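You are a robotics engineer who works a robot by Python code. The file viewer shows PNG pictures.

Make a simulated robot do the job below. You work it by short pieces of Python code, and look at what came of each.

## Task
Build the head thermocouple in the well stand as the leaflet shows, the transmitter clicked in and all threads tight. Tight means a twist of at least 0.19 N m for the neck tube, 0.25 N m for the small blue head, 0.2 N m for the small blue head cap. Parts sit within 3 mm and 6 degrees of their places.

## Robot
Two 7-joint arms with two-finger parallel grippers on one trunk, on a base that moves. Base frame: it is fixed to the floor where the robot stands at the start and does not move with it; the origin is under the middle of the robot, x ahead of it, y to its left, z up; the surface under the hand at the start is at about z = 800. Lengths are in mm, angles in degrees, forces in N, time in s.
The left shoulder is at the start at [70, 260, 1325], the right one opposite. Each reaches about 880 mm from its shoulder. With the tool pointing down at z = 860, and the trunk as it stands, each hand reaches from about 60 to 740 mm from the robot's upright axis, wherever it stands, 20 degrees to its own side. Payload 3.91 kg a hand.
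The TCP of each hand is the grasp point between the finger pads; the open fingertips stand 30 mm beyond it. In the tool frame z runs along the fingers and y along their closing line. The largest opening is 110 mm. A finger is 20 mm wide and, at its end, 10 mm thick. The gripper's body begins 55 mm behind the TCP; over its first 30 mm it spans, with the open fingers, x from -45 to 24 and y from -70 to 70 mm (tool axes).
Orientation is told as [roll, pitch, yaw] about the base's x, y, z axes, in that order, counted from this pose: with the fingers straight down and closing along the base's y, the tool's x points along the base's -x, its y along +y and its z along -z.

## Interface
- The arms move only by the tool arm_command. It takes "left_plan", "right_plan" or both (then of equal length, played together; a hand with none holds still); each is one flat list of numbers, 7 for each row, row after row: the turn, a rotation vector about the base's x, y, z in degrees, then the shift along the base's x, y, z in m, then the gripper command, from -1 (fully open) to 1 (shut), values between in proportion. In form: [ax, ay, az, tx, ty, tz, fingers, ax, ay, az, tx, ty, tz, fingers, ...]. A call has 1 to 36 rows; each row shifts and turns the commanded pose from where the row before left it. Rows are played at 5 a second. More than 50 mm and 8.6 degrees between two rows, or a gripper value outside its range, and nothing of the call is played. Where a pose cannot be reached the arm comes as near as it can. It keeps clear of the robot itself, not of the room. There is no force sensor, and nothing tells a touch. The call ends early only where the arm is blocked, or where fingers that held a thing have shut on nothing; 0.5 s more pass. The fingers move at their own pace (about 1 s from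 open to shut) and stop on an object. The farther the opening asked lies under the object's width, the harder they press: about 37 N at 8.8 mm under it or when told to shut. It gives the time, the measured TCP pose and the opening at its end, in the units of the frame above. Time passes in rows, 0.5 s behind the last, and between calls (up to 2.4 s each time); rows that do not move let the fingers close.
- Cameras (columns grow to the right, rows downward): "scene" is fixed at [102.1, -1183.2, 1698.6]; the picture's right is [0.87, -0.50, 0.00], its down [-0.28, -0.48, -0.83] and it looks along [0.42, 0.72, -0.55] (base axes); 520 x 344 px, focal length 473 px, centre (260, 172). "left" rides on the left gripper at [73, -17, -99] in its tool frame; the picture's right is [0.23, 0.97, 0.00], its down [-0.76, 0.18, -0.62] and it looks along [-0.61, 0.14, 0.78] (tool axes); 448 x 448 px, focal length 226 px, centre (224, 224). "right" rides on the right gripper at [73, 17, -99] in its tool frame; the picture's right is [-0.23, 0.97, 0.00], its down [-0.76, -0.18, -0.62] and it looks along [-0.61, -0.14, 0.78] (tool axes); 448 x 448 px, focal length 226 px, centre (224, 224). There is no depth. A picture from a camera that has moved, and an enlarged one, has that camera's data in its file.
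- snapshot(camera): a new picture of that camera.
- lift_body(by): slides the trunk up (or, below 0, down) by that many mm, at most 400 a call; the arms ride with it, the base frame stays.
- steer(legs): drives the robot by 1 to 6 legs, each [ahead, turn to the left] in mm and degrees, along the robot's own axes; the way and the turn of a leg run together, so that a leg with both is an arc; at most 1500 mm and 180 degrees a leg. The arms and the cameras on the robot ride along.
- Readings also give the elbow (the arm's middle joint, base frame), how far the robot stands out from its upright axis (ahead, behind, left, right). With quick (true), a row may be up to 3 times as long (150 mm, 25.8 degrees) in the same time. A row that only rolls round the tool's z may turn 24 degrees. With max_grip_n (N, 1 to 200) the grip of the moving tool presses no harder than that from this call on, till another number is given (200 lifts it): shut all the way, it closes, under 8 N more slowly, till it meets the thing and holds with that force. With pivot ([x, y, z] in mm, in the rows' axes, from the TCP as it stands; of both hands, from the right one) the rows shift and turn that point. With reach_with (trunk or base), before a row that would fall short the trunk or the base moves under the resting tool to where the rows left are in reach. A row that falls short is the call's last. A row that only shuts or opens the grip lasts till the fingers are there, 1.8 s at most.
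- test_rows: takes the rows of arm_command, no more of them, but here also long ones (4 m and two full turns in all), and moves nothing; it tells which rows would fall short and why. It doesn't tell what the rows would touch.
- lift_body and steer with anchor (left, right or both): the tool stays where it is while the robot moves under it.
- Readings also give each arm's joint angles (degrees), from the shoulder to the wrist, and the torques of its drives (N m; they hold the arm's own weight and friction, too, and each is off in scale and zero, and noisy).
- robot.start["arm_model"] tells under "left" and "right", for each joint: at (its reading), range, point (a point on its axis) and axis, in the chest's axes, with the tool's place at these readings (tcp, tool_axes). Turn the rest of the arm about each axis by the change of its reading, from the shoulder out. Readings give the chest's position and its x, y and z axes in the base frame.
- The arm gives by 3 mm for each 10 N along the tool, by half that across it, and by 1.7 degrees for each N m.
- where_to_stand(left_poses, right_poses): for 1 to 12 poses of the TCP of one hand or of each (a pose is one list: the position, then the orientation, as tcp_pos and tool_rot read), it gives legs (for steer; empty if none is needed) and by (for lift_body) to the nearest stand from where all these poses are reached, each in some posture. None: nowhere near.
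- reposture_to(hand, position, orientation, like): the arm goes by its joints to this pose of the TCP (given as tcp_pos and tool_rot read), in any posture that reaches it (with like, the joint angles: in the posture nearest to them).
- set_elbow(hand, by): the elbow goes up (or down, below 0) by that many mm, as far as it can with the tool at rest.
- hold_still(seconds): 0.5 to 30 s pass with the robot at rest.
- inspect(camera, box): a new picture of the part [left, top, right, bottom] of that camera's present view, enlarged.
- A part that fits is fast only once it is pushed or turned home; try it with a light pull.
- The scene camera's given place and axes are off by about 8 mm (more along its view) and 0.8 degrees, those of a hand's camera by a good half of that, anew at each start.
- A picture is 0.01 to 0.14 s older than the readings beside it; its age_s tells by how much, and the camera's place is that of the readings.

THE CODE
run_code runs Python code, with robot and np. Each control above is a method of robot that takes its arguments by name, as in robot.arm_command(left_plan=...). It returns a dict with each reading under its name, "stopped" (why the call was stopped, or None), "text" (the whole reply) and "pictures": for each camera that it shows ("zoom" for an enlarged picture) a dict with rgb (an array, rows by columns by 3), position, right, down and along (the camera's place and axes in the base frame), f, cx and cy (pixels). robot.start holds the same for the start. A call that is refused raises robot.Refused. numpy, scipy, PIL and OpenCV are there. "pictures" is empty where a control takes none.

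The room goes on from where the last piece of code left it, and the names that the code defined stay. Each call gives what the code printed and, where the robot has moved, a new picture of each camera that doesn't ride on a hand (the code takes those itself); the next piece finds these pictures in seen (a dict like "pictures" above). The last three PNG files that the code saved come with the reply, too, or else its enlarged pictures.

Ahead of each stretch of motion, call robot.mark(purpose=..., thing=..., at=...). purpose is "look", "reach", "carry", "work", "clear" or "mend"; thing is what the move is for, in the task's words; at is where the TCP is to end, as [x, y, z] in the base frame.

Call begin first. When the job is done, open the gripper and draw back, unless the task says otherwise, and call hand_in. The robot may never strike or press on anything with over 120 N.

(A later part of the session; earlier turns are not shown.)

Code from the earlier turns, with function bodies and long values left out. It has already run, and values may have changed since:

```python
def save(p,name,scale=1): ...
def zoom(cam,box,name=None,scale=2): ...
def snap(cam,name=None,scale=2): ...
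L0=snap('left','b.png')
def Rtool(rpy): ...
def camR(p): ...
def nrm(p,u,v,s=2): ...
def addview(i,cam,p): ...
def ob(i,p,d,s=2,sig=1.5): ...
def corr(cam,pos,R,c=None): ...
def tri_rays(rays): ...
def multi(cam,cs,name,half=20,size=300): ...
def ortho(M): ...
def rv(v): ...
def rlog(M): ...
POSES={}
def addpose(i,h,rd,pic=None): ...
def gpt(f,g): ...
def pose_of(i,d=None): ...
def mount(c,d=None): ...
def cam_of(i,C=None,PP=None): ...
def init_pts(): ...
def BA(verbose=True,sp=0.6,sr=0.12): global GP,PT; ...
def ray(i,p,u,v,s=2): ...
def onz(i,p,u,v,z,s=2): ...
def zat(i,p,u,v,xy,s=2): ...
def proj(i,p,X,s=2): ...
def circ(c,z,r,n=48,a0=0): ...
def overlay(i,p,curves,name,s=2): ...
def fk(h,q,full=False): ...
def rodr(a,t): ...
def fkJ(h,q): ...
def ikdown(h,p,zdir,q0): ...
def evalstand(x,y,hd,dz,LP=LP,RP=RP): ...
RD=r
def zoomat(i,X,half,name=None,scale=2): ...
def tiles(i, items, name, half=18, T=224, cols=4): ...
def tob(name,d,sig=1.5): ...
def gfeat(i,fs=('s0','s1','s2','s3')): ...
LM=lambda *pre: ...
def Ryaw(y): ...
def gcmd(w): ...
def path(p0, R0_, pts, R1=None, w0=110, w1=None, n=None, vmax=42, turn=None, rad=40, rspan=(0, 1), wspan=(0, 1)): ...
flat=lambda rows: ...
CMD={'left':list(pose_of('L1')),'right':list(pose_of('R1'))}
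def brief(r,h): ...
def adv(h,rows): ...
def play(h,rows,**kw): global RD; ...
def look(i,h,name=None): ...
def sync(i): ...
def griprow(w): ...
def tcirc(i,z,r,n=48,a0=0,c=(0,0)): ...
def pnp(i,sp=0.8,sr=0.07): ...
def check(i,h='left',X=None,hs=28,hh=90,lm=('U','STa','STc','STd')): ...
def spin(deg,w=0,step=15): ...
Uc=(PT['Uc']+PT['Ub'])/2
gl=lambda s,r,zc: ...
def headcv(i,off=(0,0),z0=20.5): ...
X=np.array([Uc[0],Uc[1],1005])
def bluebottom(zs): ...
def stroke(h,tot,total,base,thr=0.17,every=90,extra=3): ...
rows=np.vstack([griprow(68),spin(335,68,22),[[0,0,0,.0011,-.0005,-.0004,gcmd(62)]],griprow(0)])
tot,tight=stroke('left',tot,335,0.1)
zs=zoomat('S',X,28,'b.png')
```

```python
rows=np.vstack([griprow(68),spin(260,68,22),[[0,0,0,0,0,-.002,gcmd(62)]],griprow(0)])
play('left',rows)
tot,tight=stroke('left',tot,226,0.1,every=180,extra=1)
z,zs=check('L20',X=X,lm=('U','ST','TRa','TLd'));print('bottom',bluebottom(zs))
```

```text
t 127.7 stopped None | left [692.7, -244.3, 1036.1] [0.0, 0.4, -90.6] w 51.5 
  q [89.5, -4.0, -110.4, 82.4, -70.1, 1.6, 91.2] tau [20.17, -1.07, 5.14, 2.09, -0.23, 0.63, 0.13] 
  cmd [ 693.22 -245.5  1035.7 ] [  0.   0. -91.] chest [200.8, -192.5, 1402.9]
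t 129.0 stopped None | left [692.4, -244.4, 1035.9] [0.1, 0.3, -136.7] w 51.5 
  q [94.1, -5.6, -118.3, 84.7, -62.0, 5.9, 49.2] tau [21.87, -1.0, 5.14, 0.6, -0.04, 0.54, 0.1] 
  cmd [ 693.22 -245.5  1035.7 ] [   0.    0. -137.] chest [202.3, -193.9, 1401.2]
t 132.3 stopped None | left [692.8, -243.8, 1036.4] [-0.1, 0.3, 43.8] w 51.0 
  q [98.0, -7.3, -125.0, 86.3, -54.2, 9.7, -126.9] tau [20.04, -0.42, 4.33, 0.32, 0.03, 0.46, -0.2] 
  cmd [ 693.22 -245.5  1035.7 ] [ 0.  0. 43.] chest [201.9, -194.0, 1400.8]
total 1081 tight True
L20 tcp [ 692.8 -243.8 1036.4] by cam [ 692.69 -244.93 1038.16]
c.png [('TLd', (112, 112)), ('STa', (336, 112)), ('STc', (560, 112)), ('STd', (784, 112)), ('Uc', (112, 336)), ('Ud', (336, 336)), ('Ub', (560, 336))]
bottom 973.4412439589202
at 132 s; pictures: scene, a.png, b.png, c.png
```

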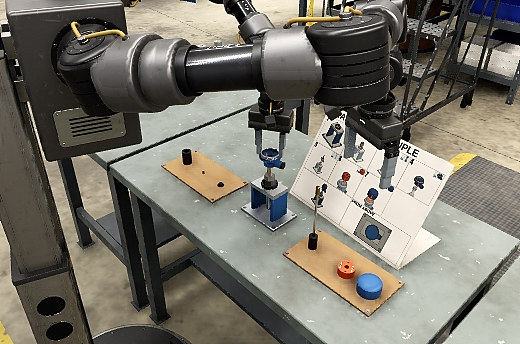

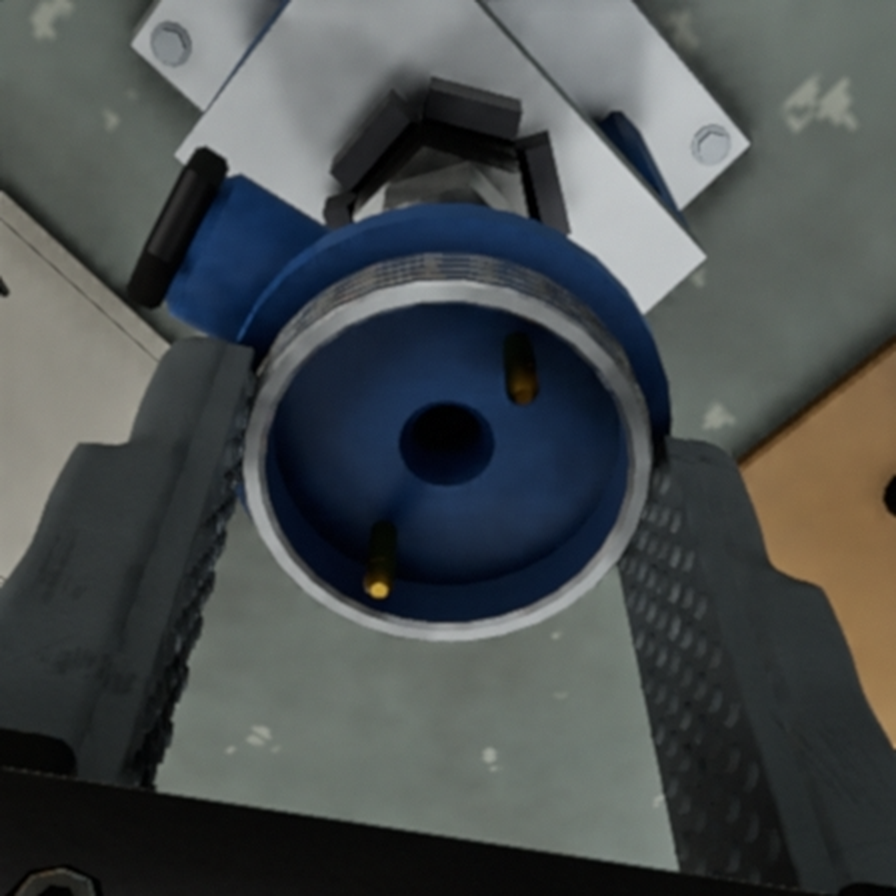

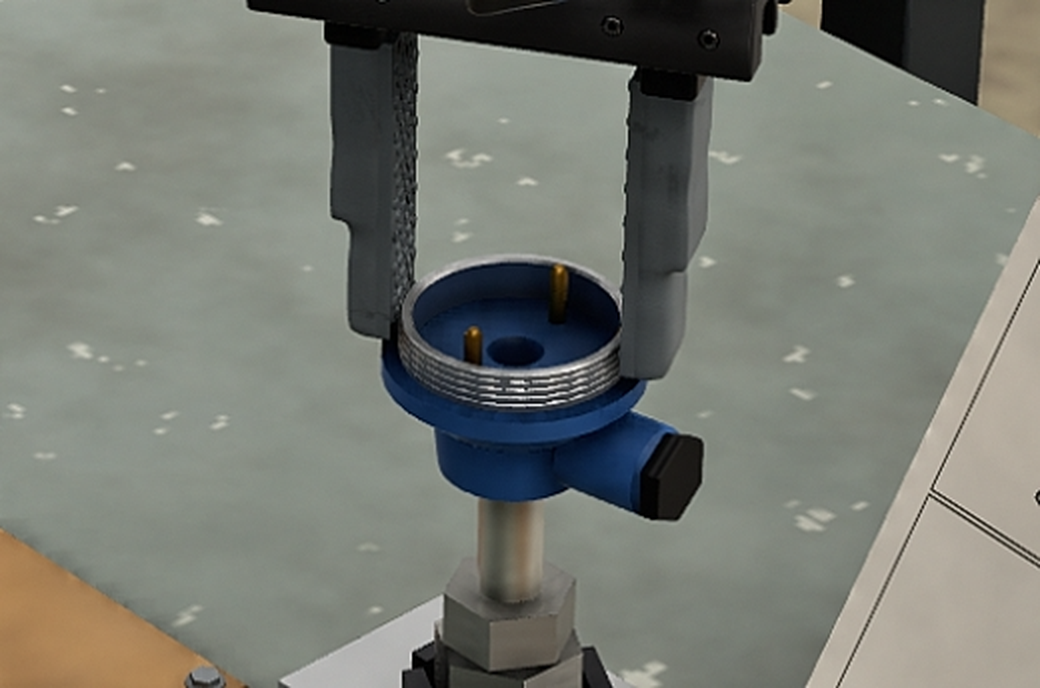

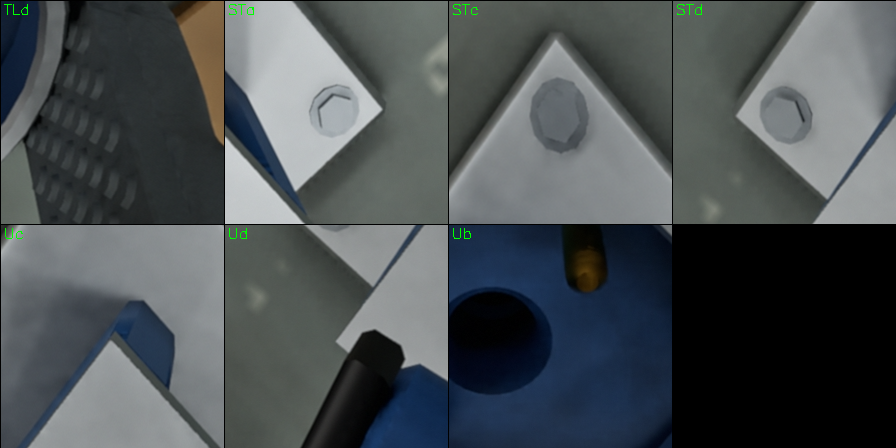

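```python
tob('c.png',dict(STa=(336,113),STc=(559,118),STd=(784,117),Uc=(110,340),Ud=(335,342)))
ob('S',zs,{'g:s0@L20':(710,40),'g:s1@L20':(613,25)});p,R=pnp('L20')
def pins(i,z,a,b,zz):
    A=onz(i,z,*a,zz);B=onz(i,z,*b,zz);d=A-B;print(A,B,(A+B)/2,np.linalg.norm(d),np.degrees(np.arctan2(d[1],d[0])))
pins('L20',z,(378,590),(523,394),1016.8);pins('S',zs,(559,267),(473,329),1016.8)
print(tri_rays([ray('L20',z,378,590),ray('S',zs,559,267)]),tri_rays([ray('L20',z,523,394),ray('S',zs,473,329)]))
```

```text
L20 pose [ 692.38 -244.78 1037.17] [-0.11  0.33 43.73] max res 1.31
[ 707.84 -237.87 1016.8 ] [ 677.25 -251.51 1016.8 ] [ 692.55 -244.69 1016.8 ] 33.490422795279976 24.0192339740334
[ 707.65 -237.69 1016.8 ] [ 677.3  -250.91 1016.8 ] [ 692.48 -244.3  1016.8 ] 33.111119803108025 23.539983708266938
(array([ 707.66, -237.91, 1016.94]), [np.float64(0.12470798237117997), np.float64(0.12470798237113405)]) (array([ 677.04, -251.61, 1017.24]), [np.float64(0.14780297629342312), np.float64(0.14780297629309885)])
at 132 s; pictures: none, as the robot has not moved
```

```python
def pinang(zs,guess):
    # yellow blobs near predicted pin tops in the scene zoom
    im=np.asarray(zs['rgb']).astype(float);y=np.clip(im[...,0]-im[...,2]-20,0,None);us=[]
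    for sgn in(1,-1):
        a=np.radians(guess);P=np.r_[Uc[:2]+sgn*16.5*np.array([np.cos(a),np.sin(a)]),1014.5];u,v=proj('S',zs,P,1)[0];u0,v0=int(u)-9,int(v)-4
        w=y[v0:v0+9,u0:u0+19].sum(0);us.append((w@(np.arange(19)+u0+.5))/w.sum())
    aa=np.linspace(guess-25,guess+25,501);du=[np.subtract(*[proj('S',zs,np.r_[Uc[:2]+s*16.5*np.array([np.cos(a),np.sin(a)]),1014.5],1)[0,0] for s in(1,-1)]) for a in np.radians(aa)]
    return aa[np.argmin(np.abs(np.array(du)-(us[0]-us[1])))]
print(pinang(zs,23))
play('left',np.vstack([griprow(0),spin(-4)]),max_grip_n=32)
zs=zoomat('S',X,28,'b.png');print(pinang(zs,20))
```

```text
23.3
t 133.1 stopped None | left [692.7, -243.9, 1036.4] [-0.1, 0.3, 39.9] w 50.8 
  q [98.4, -7.6, -125.7, 86.3, -53.5, 10.0, -130.4] tau [19.92, -0.61, 4.63, 1.55, 0.38, 0.69, -0.34] 
  cmd [ 693.22 -245.5  1035.7 ] [ 0.  0. 39.] chest [201.9, -193.8, 1400.8]
20.5
at 133 s; pictures: scene, b.png
```

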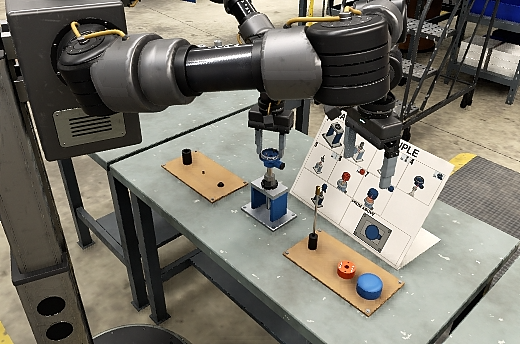

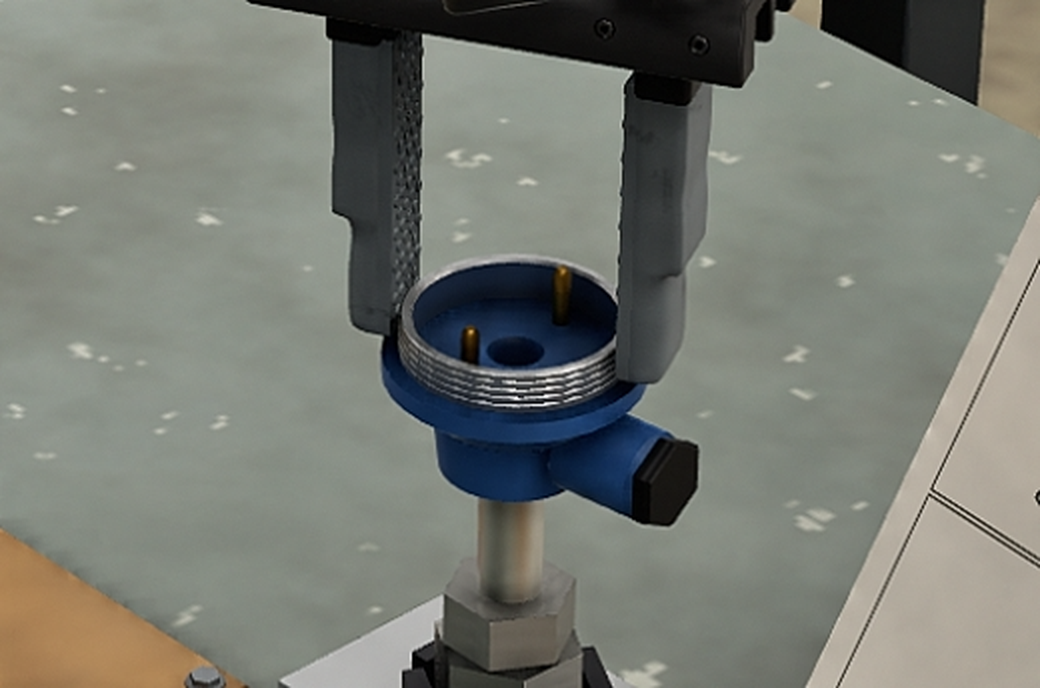

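```python
play('left',spin(-5),max_grip_n=200)
zs=zoomat('S',X-[0,0,25],28,'b.png');print(pinang(zs,17))
```

```text
t 133.7 stopped None | left [692.7, -244.0, 1036.4] [-0.2, 0.3, 35.0] w 50.7 
  q [98.8, -8.0, -126.6, 86.4, -52.5, 10.5, -134.9] tau [19.37, -0.1, 4.63, 1.64, 0.39, 0.58, -0.37] 
  cmd [ 693.22 -245.5  1035.7 ] [ 0.  0. 34.] chest [202.0, -194.0, 1401.7]
14.600000000000001
at 134 s; pictures: scene, b.png
```

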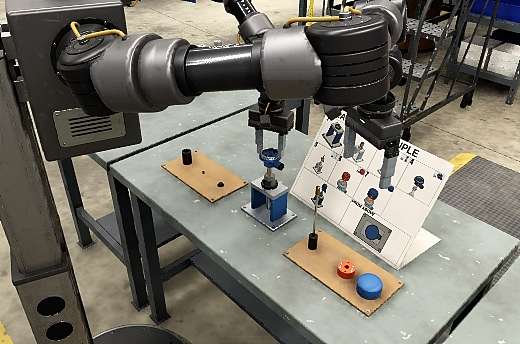

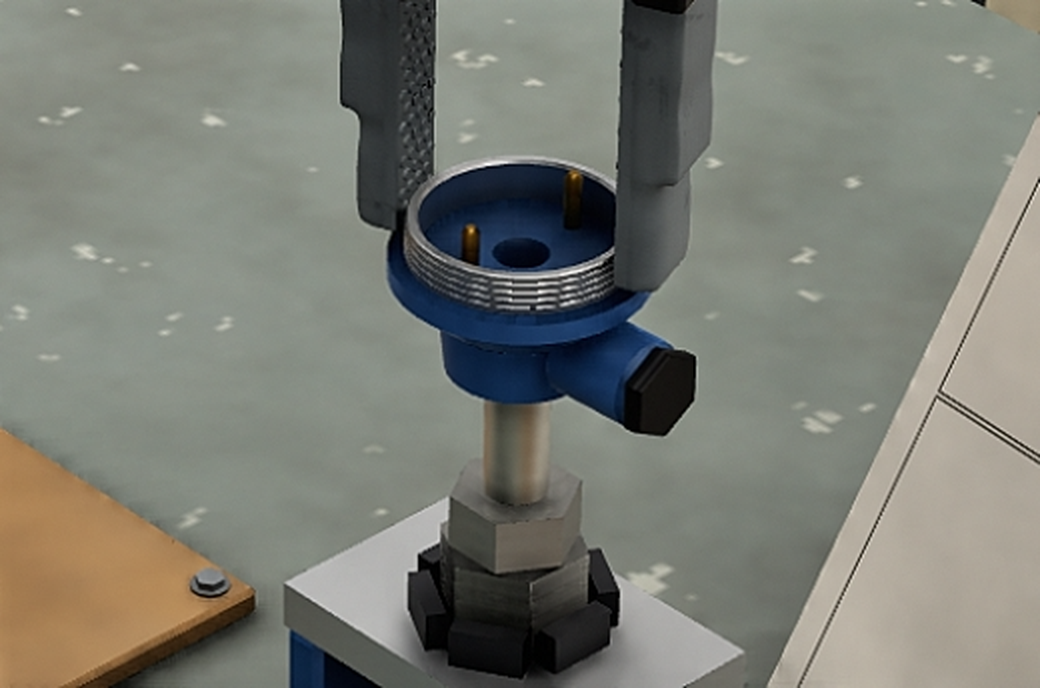

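```python
It=PT['Itop'];print(It,PT['Ih'],RD['right_tcp_pos'],RD['right_tool_rot'],RD['right_joint angles'])
CMD['right']=[(CMD['right'][0]+np.array(RD['right_tcp_pos']))/2,Rtool(RD['right_tool_rot'])]
zi=zoomat('S',It-[0,0,12],28)
overlay('S',zi,[circ(It,It[2]-1,5.5),circ(It,It[2]-22,5.5),circ(It,It[2]-50,3)],'a.png')
p=CMD['left'][0];a=np.radians(40);Rpark=rv(-20*np.array([np.cos(a),np.sin(a),0]))@Ryaw(40)
print(Rpark[:,2])
rl=path(*CMD['left'],[[p[0],p[1],1095],[590,-15,1150]],Rpark,70,70,rad=30,rspan=(.25,1),n=14)
rr=path(*CMD['right'],[[It[0],It[1],1125],[It[0],It[1],1065]],Ryaw(13.5),110,40,n=11)
rr=np.vstack([np.repeat(griprow(110),len(rl)-len(rr),0),rr]);print(len(rl),len(rr))
print(robot.test_rows(left_plan=flat(rl),right_plan=flat(rr))['text'])
POSES['tmp']=('left',[(np.array([590,-15,1150.]),Rpark)]);print(proj('tmp',L0,[[692.5,-244.7,zz] for zz in(900,1000,1030,1060)],2));POSES.pop('tmp');
```

```text
[ 715.45 -434.19 1008.75] [ 715.27 -434.4   849.39] [693.4, -603.5, 1191.5] [-0.1, -0.4, -4.9] [107.0, 46.9, -105.6, 99.2, -84.6, 10.1, 141.2]
[ 0.22 -0.26 -0.94]
14 14
left hand would fall short: row 14 (row 14: joint 3, 4 at its end (1 is at the shoulder); short by 6.0 mm and 1.0 degrees; the last pose is in reach with the trunk moved by -200.0 mm; with reach_with the robot looks for a place from which the rows are in reach)
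[[268.69  37.25]
 [143.24   2.09]
 [ 87.26 -13.61]
 [ 17.08 -33.27]]
at 134 s; pictures: scene, a.png
```

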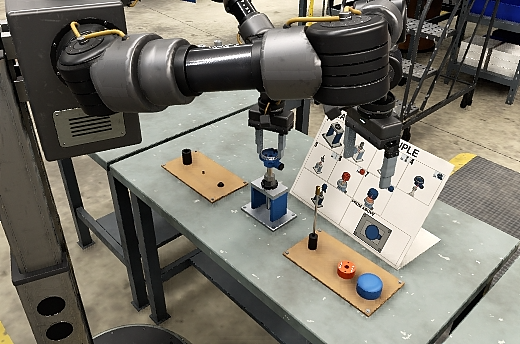

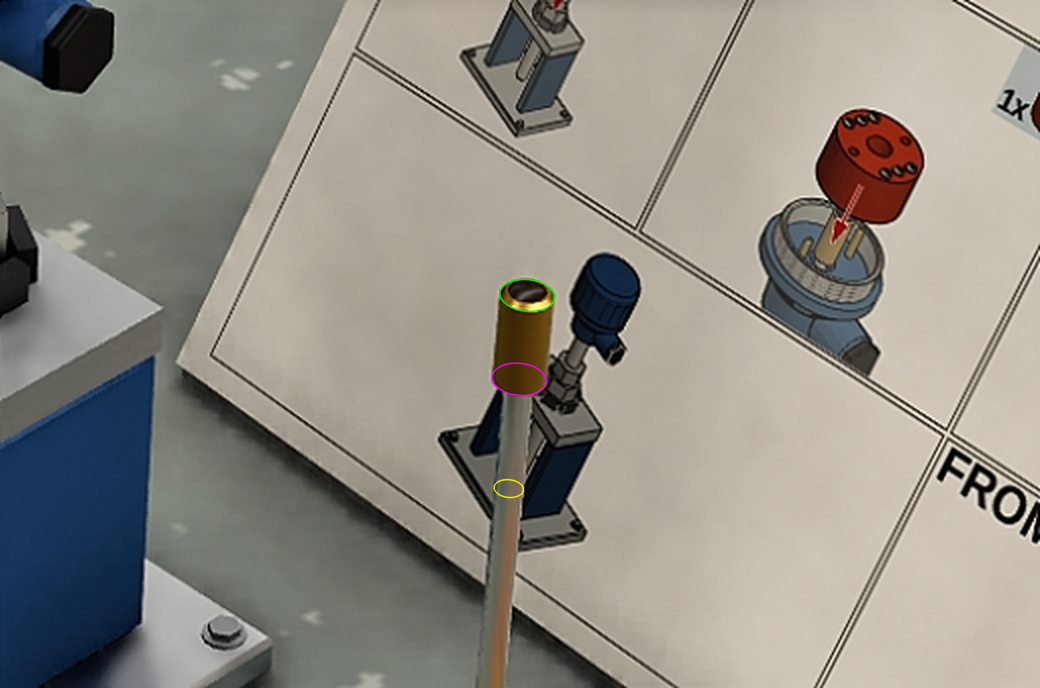

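```python
play('left',spin(-1.5))
robot.mark(purpose='clear',thing='small blue head',at=[660,35,1130])
play('left',griprow(70))
p=CMD['left'][0]
rl=path(*CMD['left'],[[p[0],p[1],1100],[660,35,1130]],None,70,70,rad=30,n=12)
rr=path(*CMD['right'],[[It[0],It[1],1125],[It[0],It[1],1065]],Ryaw(13.5),110,40,n=12)
t=robot.test_rows(left_plan=flat(rl),right_plan=flat(rr))['text'];print(t)
assert 'every row' in t
robot.mark(purpose='reach',thing='measuring insert',at=[715,-434,1028])
RD=robot.arm_command(left_plan=flat(rl),right_plan=flat(rr));adv('left',rl);adv('right',rr);brief(RD,'left');brief(RD,'right')
look('R2','right');z=zoomat('R2',It-[0,0,30],75,'a.png');tiles('R2',LM('TR','I','X','U','STc','STd'),'c.png')
ZH=zoomat('S',X,28,'b.png');print(pinang(ZH,14))
```

```text
t 134.2 stopped None | left [692.7, -244.0, 1036.4] [-0.1, 0.1, 33.8] w 50.7 
  q [99.0, -8.1, -126.8, 86.4, -52.3, 10.6, -135.9] tau [19.02, -0.94, 3.84, 1.37, 0.36, 0.53, -0.43] 
  cmd [ 693.22 -245.5  1035.7 ] [ 0.   0.  32.5] chest [201.9, -194.0, 1401.7]
t 134.7 stopped None | left [692.0, -244.1, 1035.7] [0.0, 0.3, 32.8] w 69.7 
  q [98.9, -8.2, -127.0, 86.4, -52.0, 10.6, -136.7] tau [21.5, 1.0, 3.86, 0.28, -0.18, 0.38, 0.11] 
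  cmd [ 693.22 -245.5  1035.7 ] [ 0.   0.  32.5] chest [202.7, -193.3, 1400.7]
every row is in reach
t 138.4 stopped None | left [657.2, 38.0, 1128.7] [-0.1, 0.3, 32.7] w 69.7 
  q [112.8, 37.0, -126.4, 124.6, -61.5, 2.5, -149.7] tau [17.57, -2.52, 4.7, 0.93, -0.26, 0.35, 0.16] 
  cmd [ 660.   35. 1130.] [ 0.   0.  32.5] chest [201.5, -193.2, 1402.4]
t 138.4 stopped None | right [714.6, -433.7, 1064.8] [0.2, 0.3, 13.5] w 41.4 
  q [97.8, 22.8, -118.7, 96.5, -63.6, 4.0, 144.5] tau [23.58, -0.53, 5.78, -1.44, 0.21, -0.11, 0.15] 
  cmd [ 715.45 -434.19 1065.  ] [ 0.   0.  13.5] chest [201.5, -193.2, 1402.4]
R2 tcp [ 714.6 -433.7 1064.8] by cam [ 713.57 -433.46 1064.06]
c.png [('STc', (112, 112)), ('STd', (336, 112)), ('Uc', (560, 112)), ('Ud', (784, 112)), ('Ub', (112, 336)), ('TRa', (336, 336)), ('TRb', (560, 336)), ('Xc', (784, 336)), ('Xh1', (112, 560)), ('TRd', (336, 560)), ('TRc', (560, 560)), ('Ih', (784, 560)), ('Xh2', (112, 784)), ('Itop', (336, 784))]
13.900000000000002
at 138 s; pictures: scene, a.png, c.png, b.png
```

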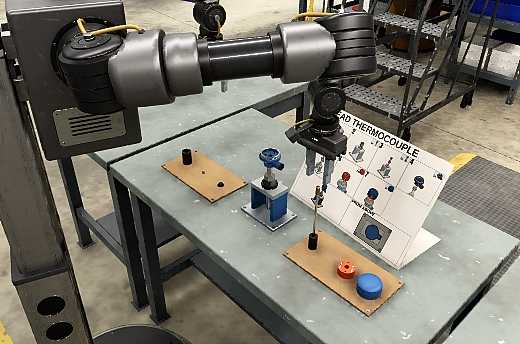

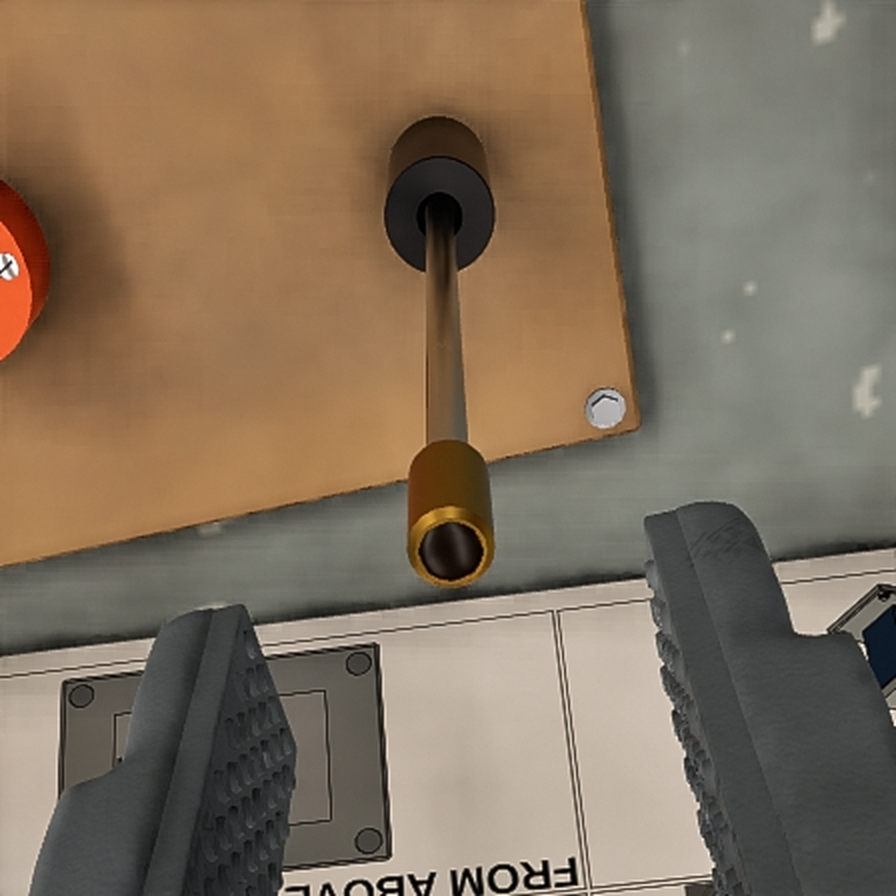

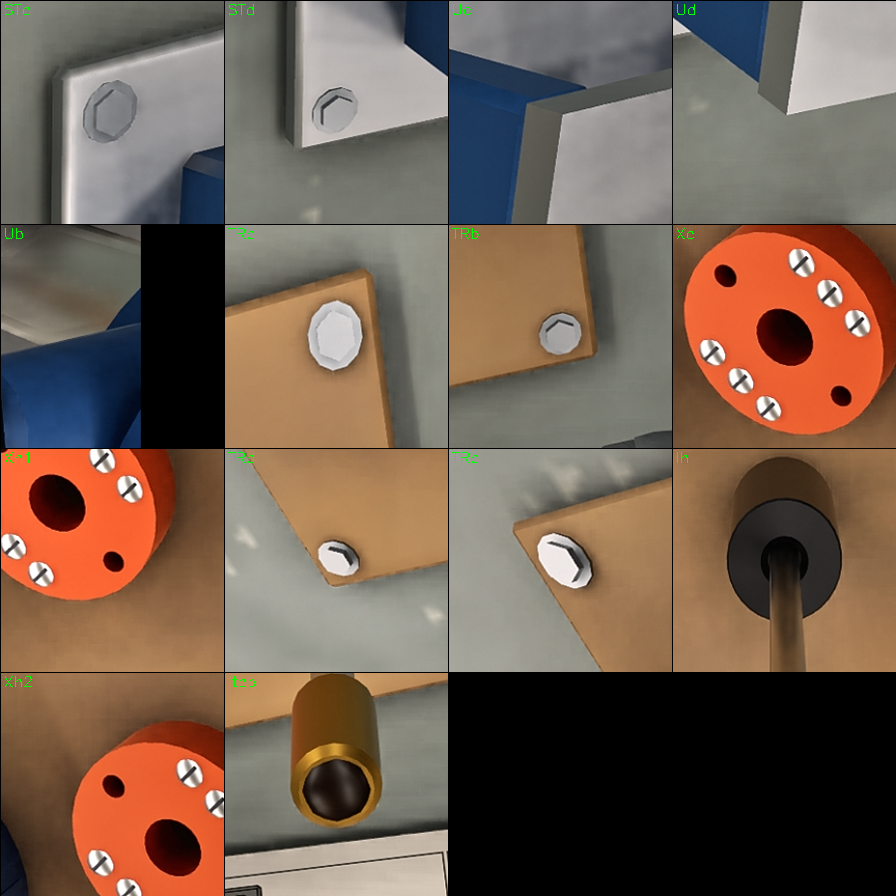

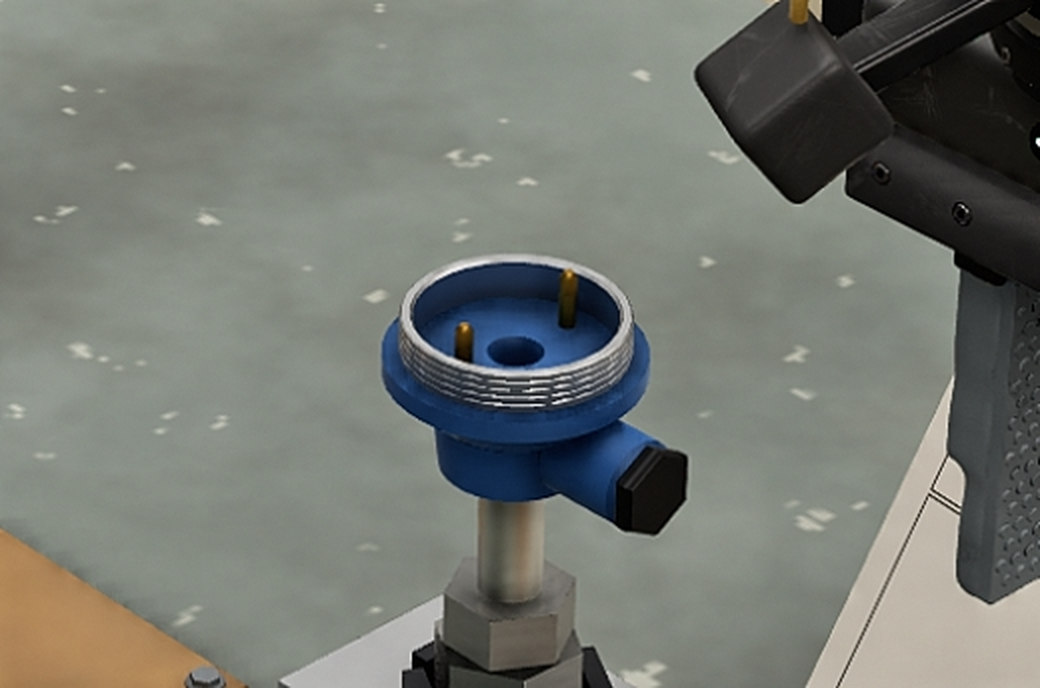

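```python
tob('c.png',dict(STc=(113,113),STd=(338,112),Uc=(563,114),Ud=(787,114),TRa=(335,336),TRb=(560,336),Xc=(785,337),Xh1=(114,561),TRd=(336,560),TRc=(560,561),Ih=(784,560),Xh2=(114,786),Itop=(336,790)))
ob('S',ZH,{'g:s3@R2':(881,172),'g:s2@R2':(962,213)})
BA(['I','X','U'],sp=0.8,sr=0.08)
It=PT['Itop'].copy();Uc=(PT['Uc']+PT['Ub'])/2;p,R=pnp('R2');print(Uc)
CMD['right']=[p.copy(),rv(0.7*rlog(R@Ryaw(13.5).T))@Ryaw(13.5)]
rows=np.vstack([path(*CMD['right'],[[It[0],It[1],It[2]+19]],Ryaw(13.5),40,26,vmax=14),griprow(0)])
play('right',rows,max_grip_n=25)
look('R3','right');z=zoomat('R3',It-[0,0,40],85);zs=zoomat('S',It-[0,0,70],45)
def rodcv(i,c=(0,0)):
    p,R=pose_of(i);return [tcirc(i,19,4.5,c=c),tcirc(i,41,5.5,c=c),tcirc(i,220,3,c=c),np.array([p+R@[c[0],c[1],19],p+R@[c[0],c[1],220]])]
overlay('R3',z,rodcv('R3'),'a.png');overlay('S',zs,rodcv('R3'),'b.png')
```

```text
cost 129.10488949029585 rms 0.5138495329442491 G [ 23.19 -64.11  45.97  25.24   9.66  29.67  55.57]
scene [ 4.58  4.77 16.54 -0.26  0.38 -0.36] [1.04 0.94 1.18 0.04 0.04 0.04]
left [ 0.65  1.6   0.05 -0.3  -0.19  0.21] [0.09 0.3  0.49 0.04 0.04 0.03]
right [-3.18  0.07  0.91 -0.34  0.16  0.21] [0.09 0.31 0.5  0.05 0.05 0.03]
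  out L11 Ud [3.69 0.27]
L0 [ 0.47 -0.46 -1.09 -0.03 -0.   -0.05]
R0 [ 0.08 -0.07 -0.12 -0.04  0.01 -0.1 ]
R1 [-0.1   0.74  0.6  -0.05  0.03  0.02]
L1 [-0.72 -0.12  0.28 -0.02 -0.07 -0.03]
L2 [-0.07 -0.57  0.69  0.03 -0.05 -0.05]
L4 [-0.62 -0.79  0.39 -0.02 -0.04 -0.  ]
L5 [ 0.43  0.15 -0.24 -0.01 -0.06 -0.11]
L6 [ 0.27 -0.7   0.39 -0.04 -0.03 -0.05]
L8 [-1.29 -1.81 -0.46 -0.03  0.    0.05]
L9 [ 0.8  -0.42 -1.01  0.12  0.01 -0.06]
L10 [ 0.59 -0.58  0.03 -0.04  0.03  0.05]
L11 [ 0.84 -0.96  0.6   0.04  0.08  0.01]
L12 [-0.19 -1.27  0.16 -0.09 -0.05  0.02]
L13 [ 0.28 -0.76 -0.84 -0.05 -0.01  0.01]
L14 [ 0.34 -0.5   0.13 -0.03 -0.05  0.07]
L15 [ 0.18  0.01  0.21 -0.07  0.02  0.09]
L16 [-0.32 -0.06  0.7  -0.08 -0.08  0.05]
L17 [-0.09 -0.01  0.26 -0.04  0.02  0.02]
L18 [ 0.38 -1.44  0.9  -0.04  0.04 -0.13]
L19 [-0.27 -0.67  0.8  -0.01  0.06 -0.13]
L20 [-0.3  -0.94  0.75 -0.03  0.02 -0.06]
R2 [-0.82  0.03 -0.84 -0.05 -0.14 -0.03]
Uc [ 673.75 -296.12  903.51] [0.18 0.17 0.55]
Ud [ 732.2  -282.88  903.49] [0.18 0.18 0.55]
Ub [ 711.7  -193.22  903.4 ] [0.17 0.18 0.55]
Xc [ 734.84 -553.12  828.65] [0.34 0.35 0.64]
Xh1 [ 747.84 -543.07  828.64] [0.35 0.35 0.64]
Ih [ 715.44 -434.39  849.33] [0.31 0.3  0.72]
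Xh2 [ 721.75 -563.32  828.64] [0.34 0.37 0.64]
Itop [ 715.66 -434.26 1008.82] [0.33 0.32 0.69]
R2 pose [ 713.81 -433.67 1063.95] [ 0.12  0.19 13.47] max res 1.8
[ 692.73 -244.67  903.45]
t 140.8 stopped None | right [714.5, -433.3, 1028.9] [0.1, -0.2, 13.5] w 9.5 
  q [94.7, 21.7, -121.0, 93.8, -60.1, 1.9, 143.1] tau [24.34, -0.25, 6.55, -0.88, 0.07, 0.0, 0.11] 
  cmd [ 715.66 -434.26 1027.82] [ 0.   0.  13.5] chest [202.3, -191.9, 1400.3]
R3 tcp [ 714.5 -433.3 1028.9] by cam [ 715.44 -432.81 1028.04]
at 141 s; pictures: scene, a.png, b.png
```

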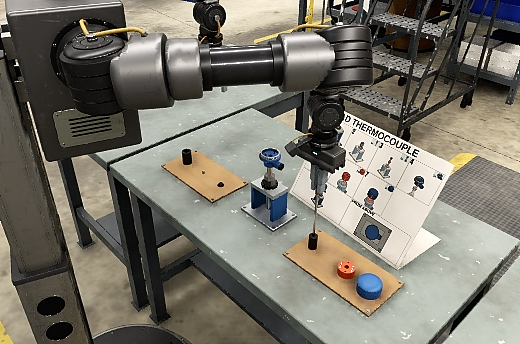

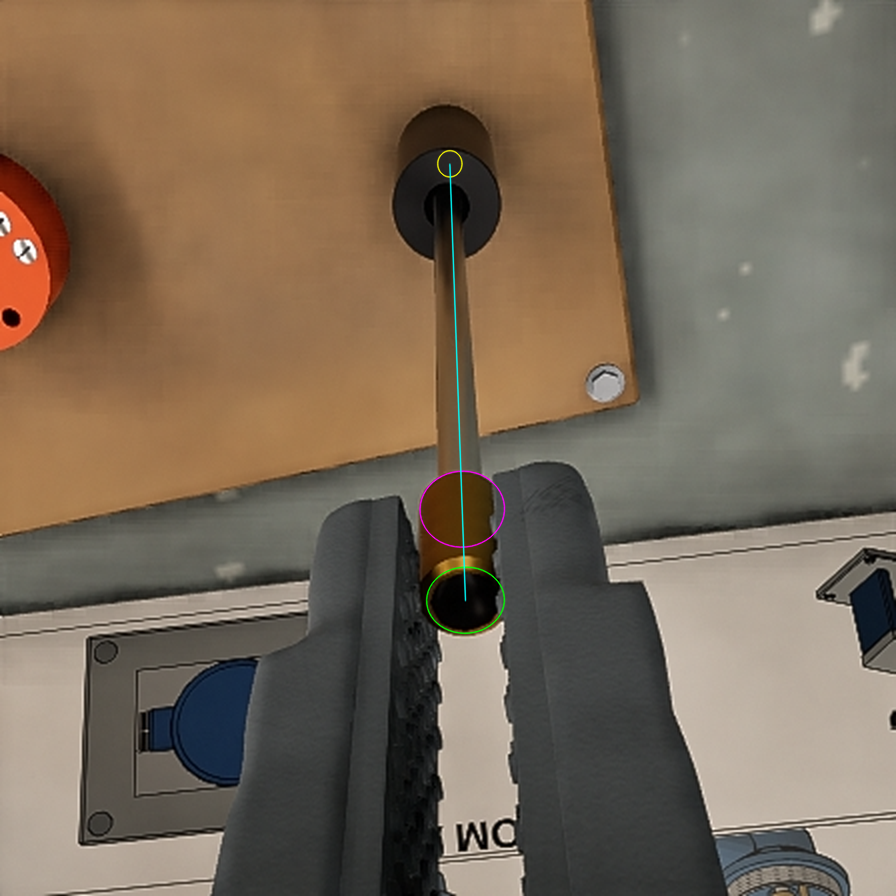

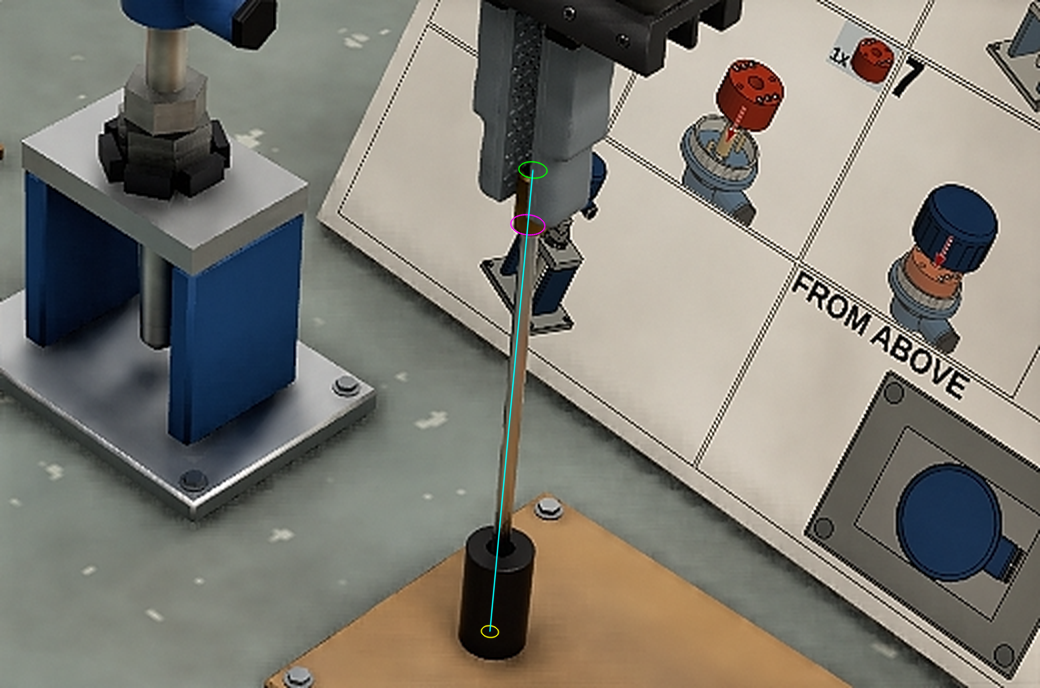

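```python
p=CMD['right'][0]
rows=path(*CMD['right'],[[p[0],p[1],1170],[Uc[0]+10,Uc[1]-85,1262],[Uc[0],Uc[1],1264],[Uc[0],Uc[1],1244]],None,0,0,vmax=34,rad=50)
t=robot.test_rows(right_plan=flat(rows))['text'];print(t,len(rows))
assert 'every row' in t
robot.mark(purpose='carry',thing='measuring insert',at=[693,-245,1044])
play('right',rows)
look('R4','right');Xh=np.array([Uc[0],Uc[1],1015]);z=zoomat('R4',Xh,38,'a.png');tiles('R4',LM('TRa','TRb','U','ST','TL'),'c.png');zs=zoomat('S',Xh,28,'b.png')
```

```text
every row is in reach 14
t 144.2 stopped None | right [690.1, -242.6, 1245.6] [-0.2, -0.3, 13.4] w 9.5 
  q [116.4, 0.1, -107.7, 94.1, -70.5, 24.3, 165.7] tau [22.07, 3.59, 6.09, -3.65, 0.24, -0.21, 0.2] 
  cmd [ 692.73 -244.67 1244.  ] [ 0.   0.  13.5] chest [202.4, -192.4, 1407.0]
R4 tcp [ 690.1 -242.6 1245.6] by cam [ 691.25 -241.26 1246.02]
c.png [('TLb', (112, 112)), ('TLc', (336, 112)), ('TLd', (560, 112)), ('STa', (784, 112)), ('STc', (112, 336)), ('STd', (336, 336)), ('Uc', (560, 336)), ('Ud', (784, 336)), ('Ub', (112, 560)), ('TRa', (336, 560)), ('TRb', (560, 560))]
at 144 s; pictures: scene, a.png, c.png, b.png
```

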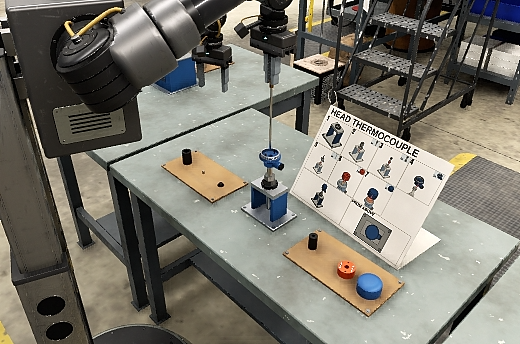

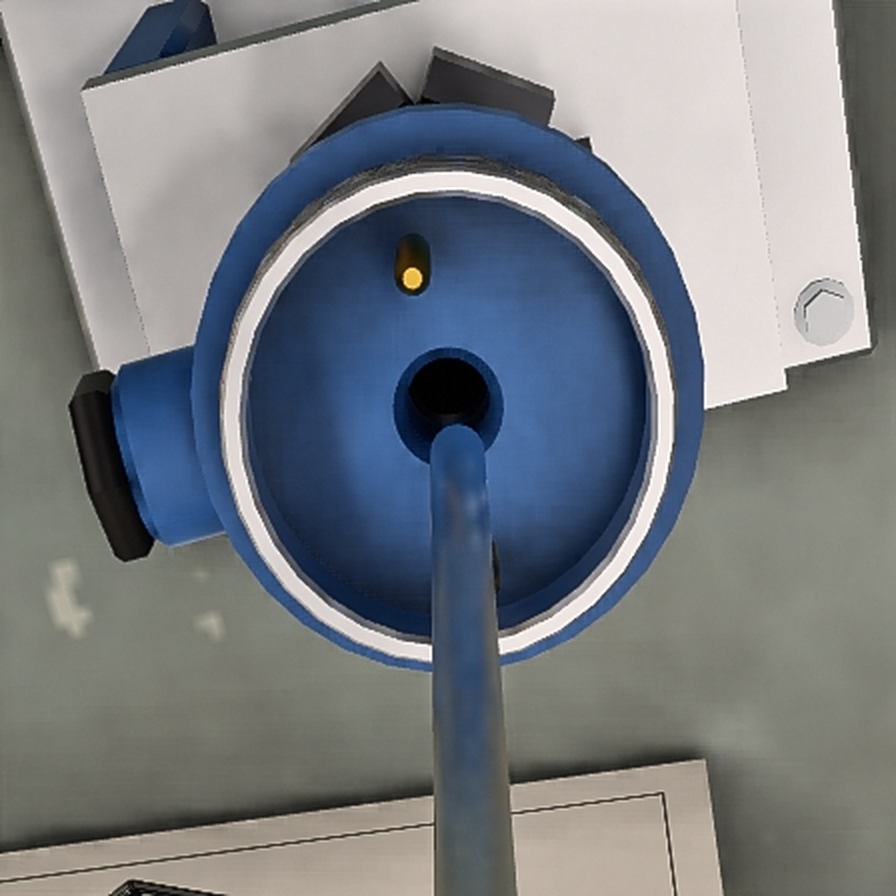

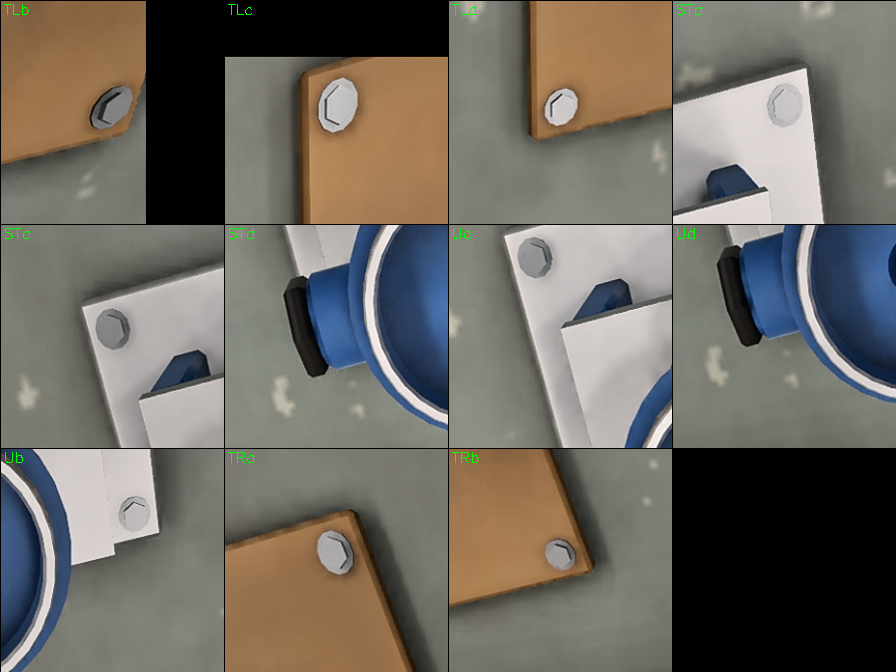

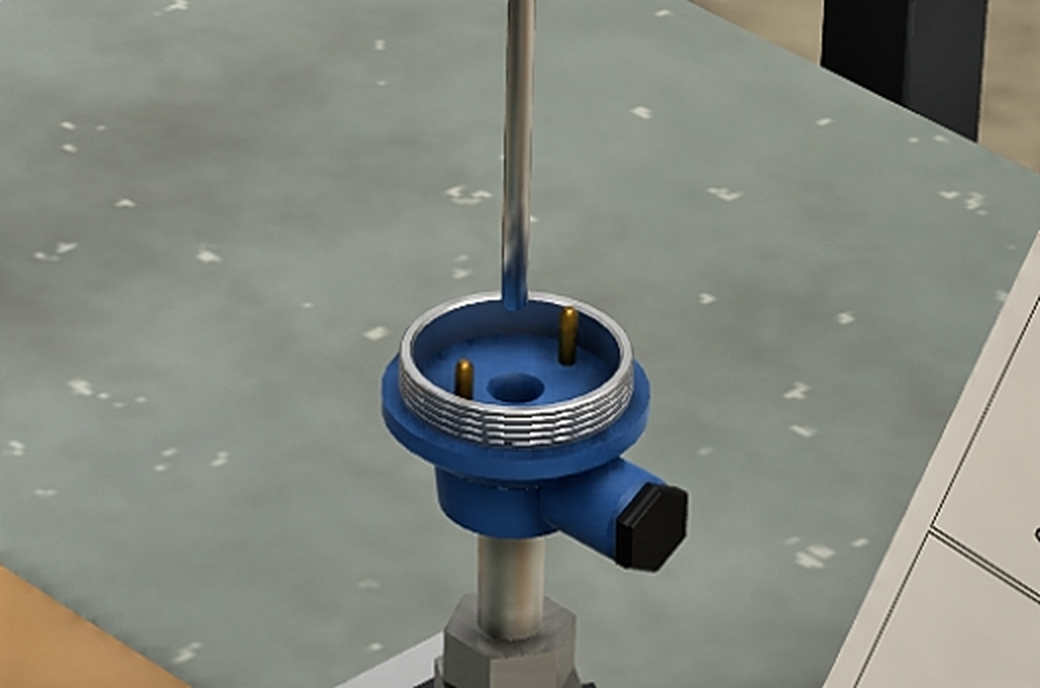

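```python
tob('c.png',dict(TLb=(117,107),TLc=(341,105),TLd=(564,108),STa=(785,105),STc=(112,329),Uc=(561,328),Ub=(115,555),TRa=(333,553),TRb=(559,555)));p,R=pnp('R4')
tip=tri_rays([ray('R4',z,457,450),ray('S',zs,514,302)]);hole=tri_rays([ray('R4',z,448,405),ray('S',zs,516,388)]);pin=tri_rays([ray('R4',z,412,278),ray('S',zs,464.5,362)])
print('tip',tip,'\nhole',hole,'\npin',pin);print('tip in tool',R.T@(tip[0]-p),'top',p+R@[0,0,19])
d=hole[0]-pin[0];print(np.degrees(np.arctan2(d[1],d[0])))
```

```text
R4 pose [ 691.84 -242.24 1245.28] [-0.16 -0.25 13.46] max res 2.6
tip (array([ 692.11, -243.46, 1024.72]), [np.float64(0.1996654957904716), np.float64(0.19966549579038406)]) 
hole (array([ 692.48, -244.43, 1002.71]), [np.float64(0.2810835240717883), np.float64(0.28108352407161824)]) 
pin (array([ 676.63, -248.41, 1016.49]), [np.float64(0.13094266963448284), np.float64(0.13094266963418727)])
tip in tool [  0.97  -0.63 220.56] top [ 691.93 -242.27 1226.28]
14.088265094653517
at 144 s; pictures: none, as the robot has not moved
```

```python
Ax=np.array([692.6,-244.6,0]);CMD['right'][0]=p.copy();dt=Ax-tip[0]
R1_=rv([.28,0,0])@CMD['right'][1]
play('right',path(*CMD['right'],[[p[0]+dt[0],p[1]+dt[1],1232],[p[0]+dt[0],p[1]+dt[1],1204],[Ax[0]-.1,Ax[1],1160]],R1_,0,0,vmax=11,rad=3,rspan=(.5,1)))
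look('R5','right');z=zoomat('R5',Xh+[0,0,40],75,'a.png');tiles('R5',LM('TRa','TRb','U','STa','STc','TLd'),'c.png');zs=zoomat('S',Xh+[0,0,55],40,'b.png')
```

```text
t 147.4 stopped None | right [692.2, -247.9, 1158.3] [0.3, -0.2, 13.5] w 9.5 
  q [107.6, -0.1, -112.6, 94.6, -65.9, 15.1, 166.1] tau [22.74, 2.5, 5.64, -2.54, -0.19, -0.25, 0.17] 
  cmd [ 692.5 -244.6 1160. ] [ 0.27 -0.07 13.5 ] chest [202.7, -191.7, 1406.1]
R5 tcp [ 692.2 -247.9 1158.3] by cam [ 692.93 -248.22 1158.29]
c.png [('TLd', (112, 112)), ('STa', (336, 112)), ('STc', (560, 112)), ('Uc', (784, 112)), ('Ud', (112, 336)), ('Ub', (336, 336)), ('TRa', (560, 336)), ('TRb', (784, 336))]
at 147 s; pictures: scene, a.png, c.png, b.png
```

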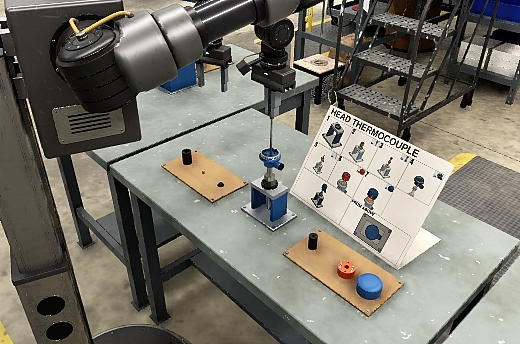

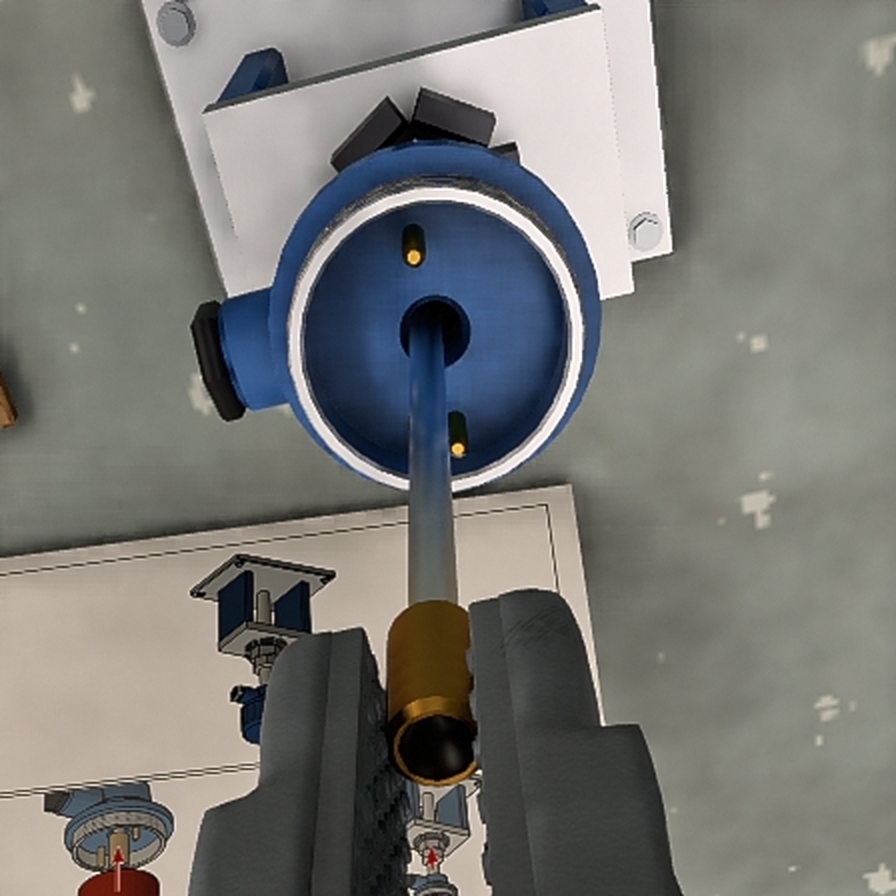

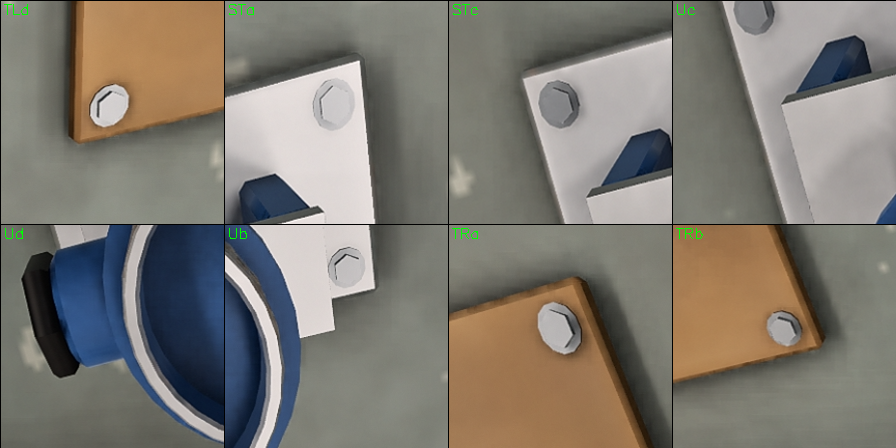

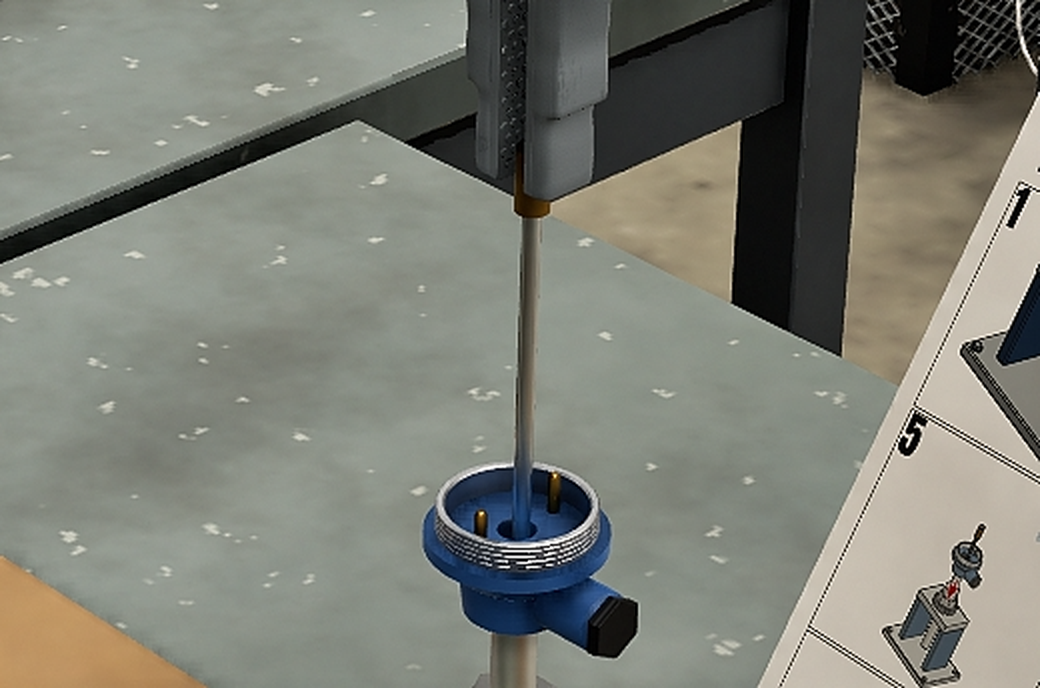

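```python
tob('c.png',dict(TLd=(112,107),STa=(335,106),STc=(557,106),Uc=(782,104),Ub=(335,331),TRa=(557,329),TRb=(782,330)));p,R=pnp('R5')
c=CMD['right'][0]
play('right',path(*CMD['right'],[[c[0],c[1]+2.8,1148],[c[0],c[1]+2.6,1046]],Ryaw(13.5),0,0,vmax=13,rad=3))
look('R6','right');z=zoomat('R6',Xh,75,'a.png');tiles('R6',LM('TRa','TRb','U','STa','STc','TLd'),'c.png');zs=zoomat('S',Xh+[0,0,15],28,'b.png')
```

```text
R5 pose [ 693.62 -247.74 1158.4 ] [ 0.22 -0.23 13.54] max res 1.78
t 150.3 stopped None | right [692.9, -243.5, 1045.0] [0.0, -0.3, 13.5] w 9.5 
  q [94.8, -2.7, -118.1, 87.8, -61.7, 4.9, 162.3] tau [21.3, 1.21, 4.66, -0.64, 0.02, 0.03, 0.15] 
  cmd [ 692.5 -242.  1046. ] [ 0.   0.  13.5] chest [201.3, -192.5, 1407.3]
R6 tcp [ 692.9 -243.5 1045. ] by cam [ 692.28 -246.22 1047.15]
c.png [('TLd', (112, 112)), ('STa', (336, 112)), ('STc', (560, 112)), ('Uc', (784, 112)), ('Ud', (112, 336)), ('Ub', (336, 336)), ('TRa', (560, 336)), ('TRb', (784, 336))]
at 150 s; pictures: scene, a.png, c.png, b.png
```

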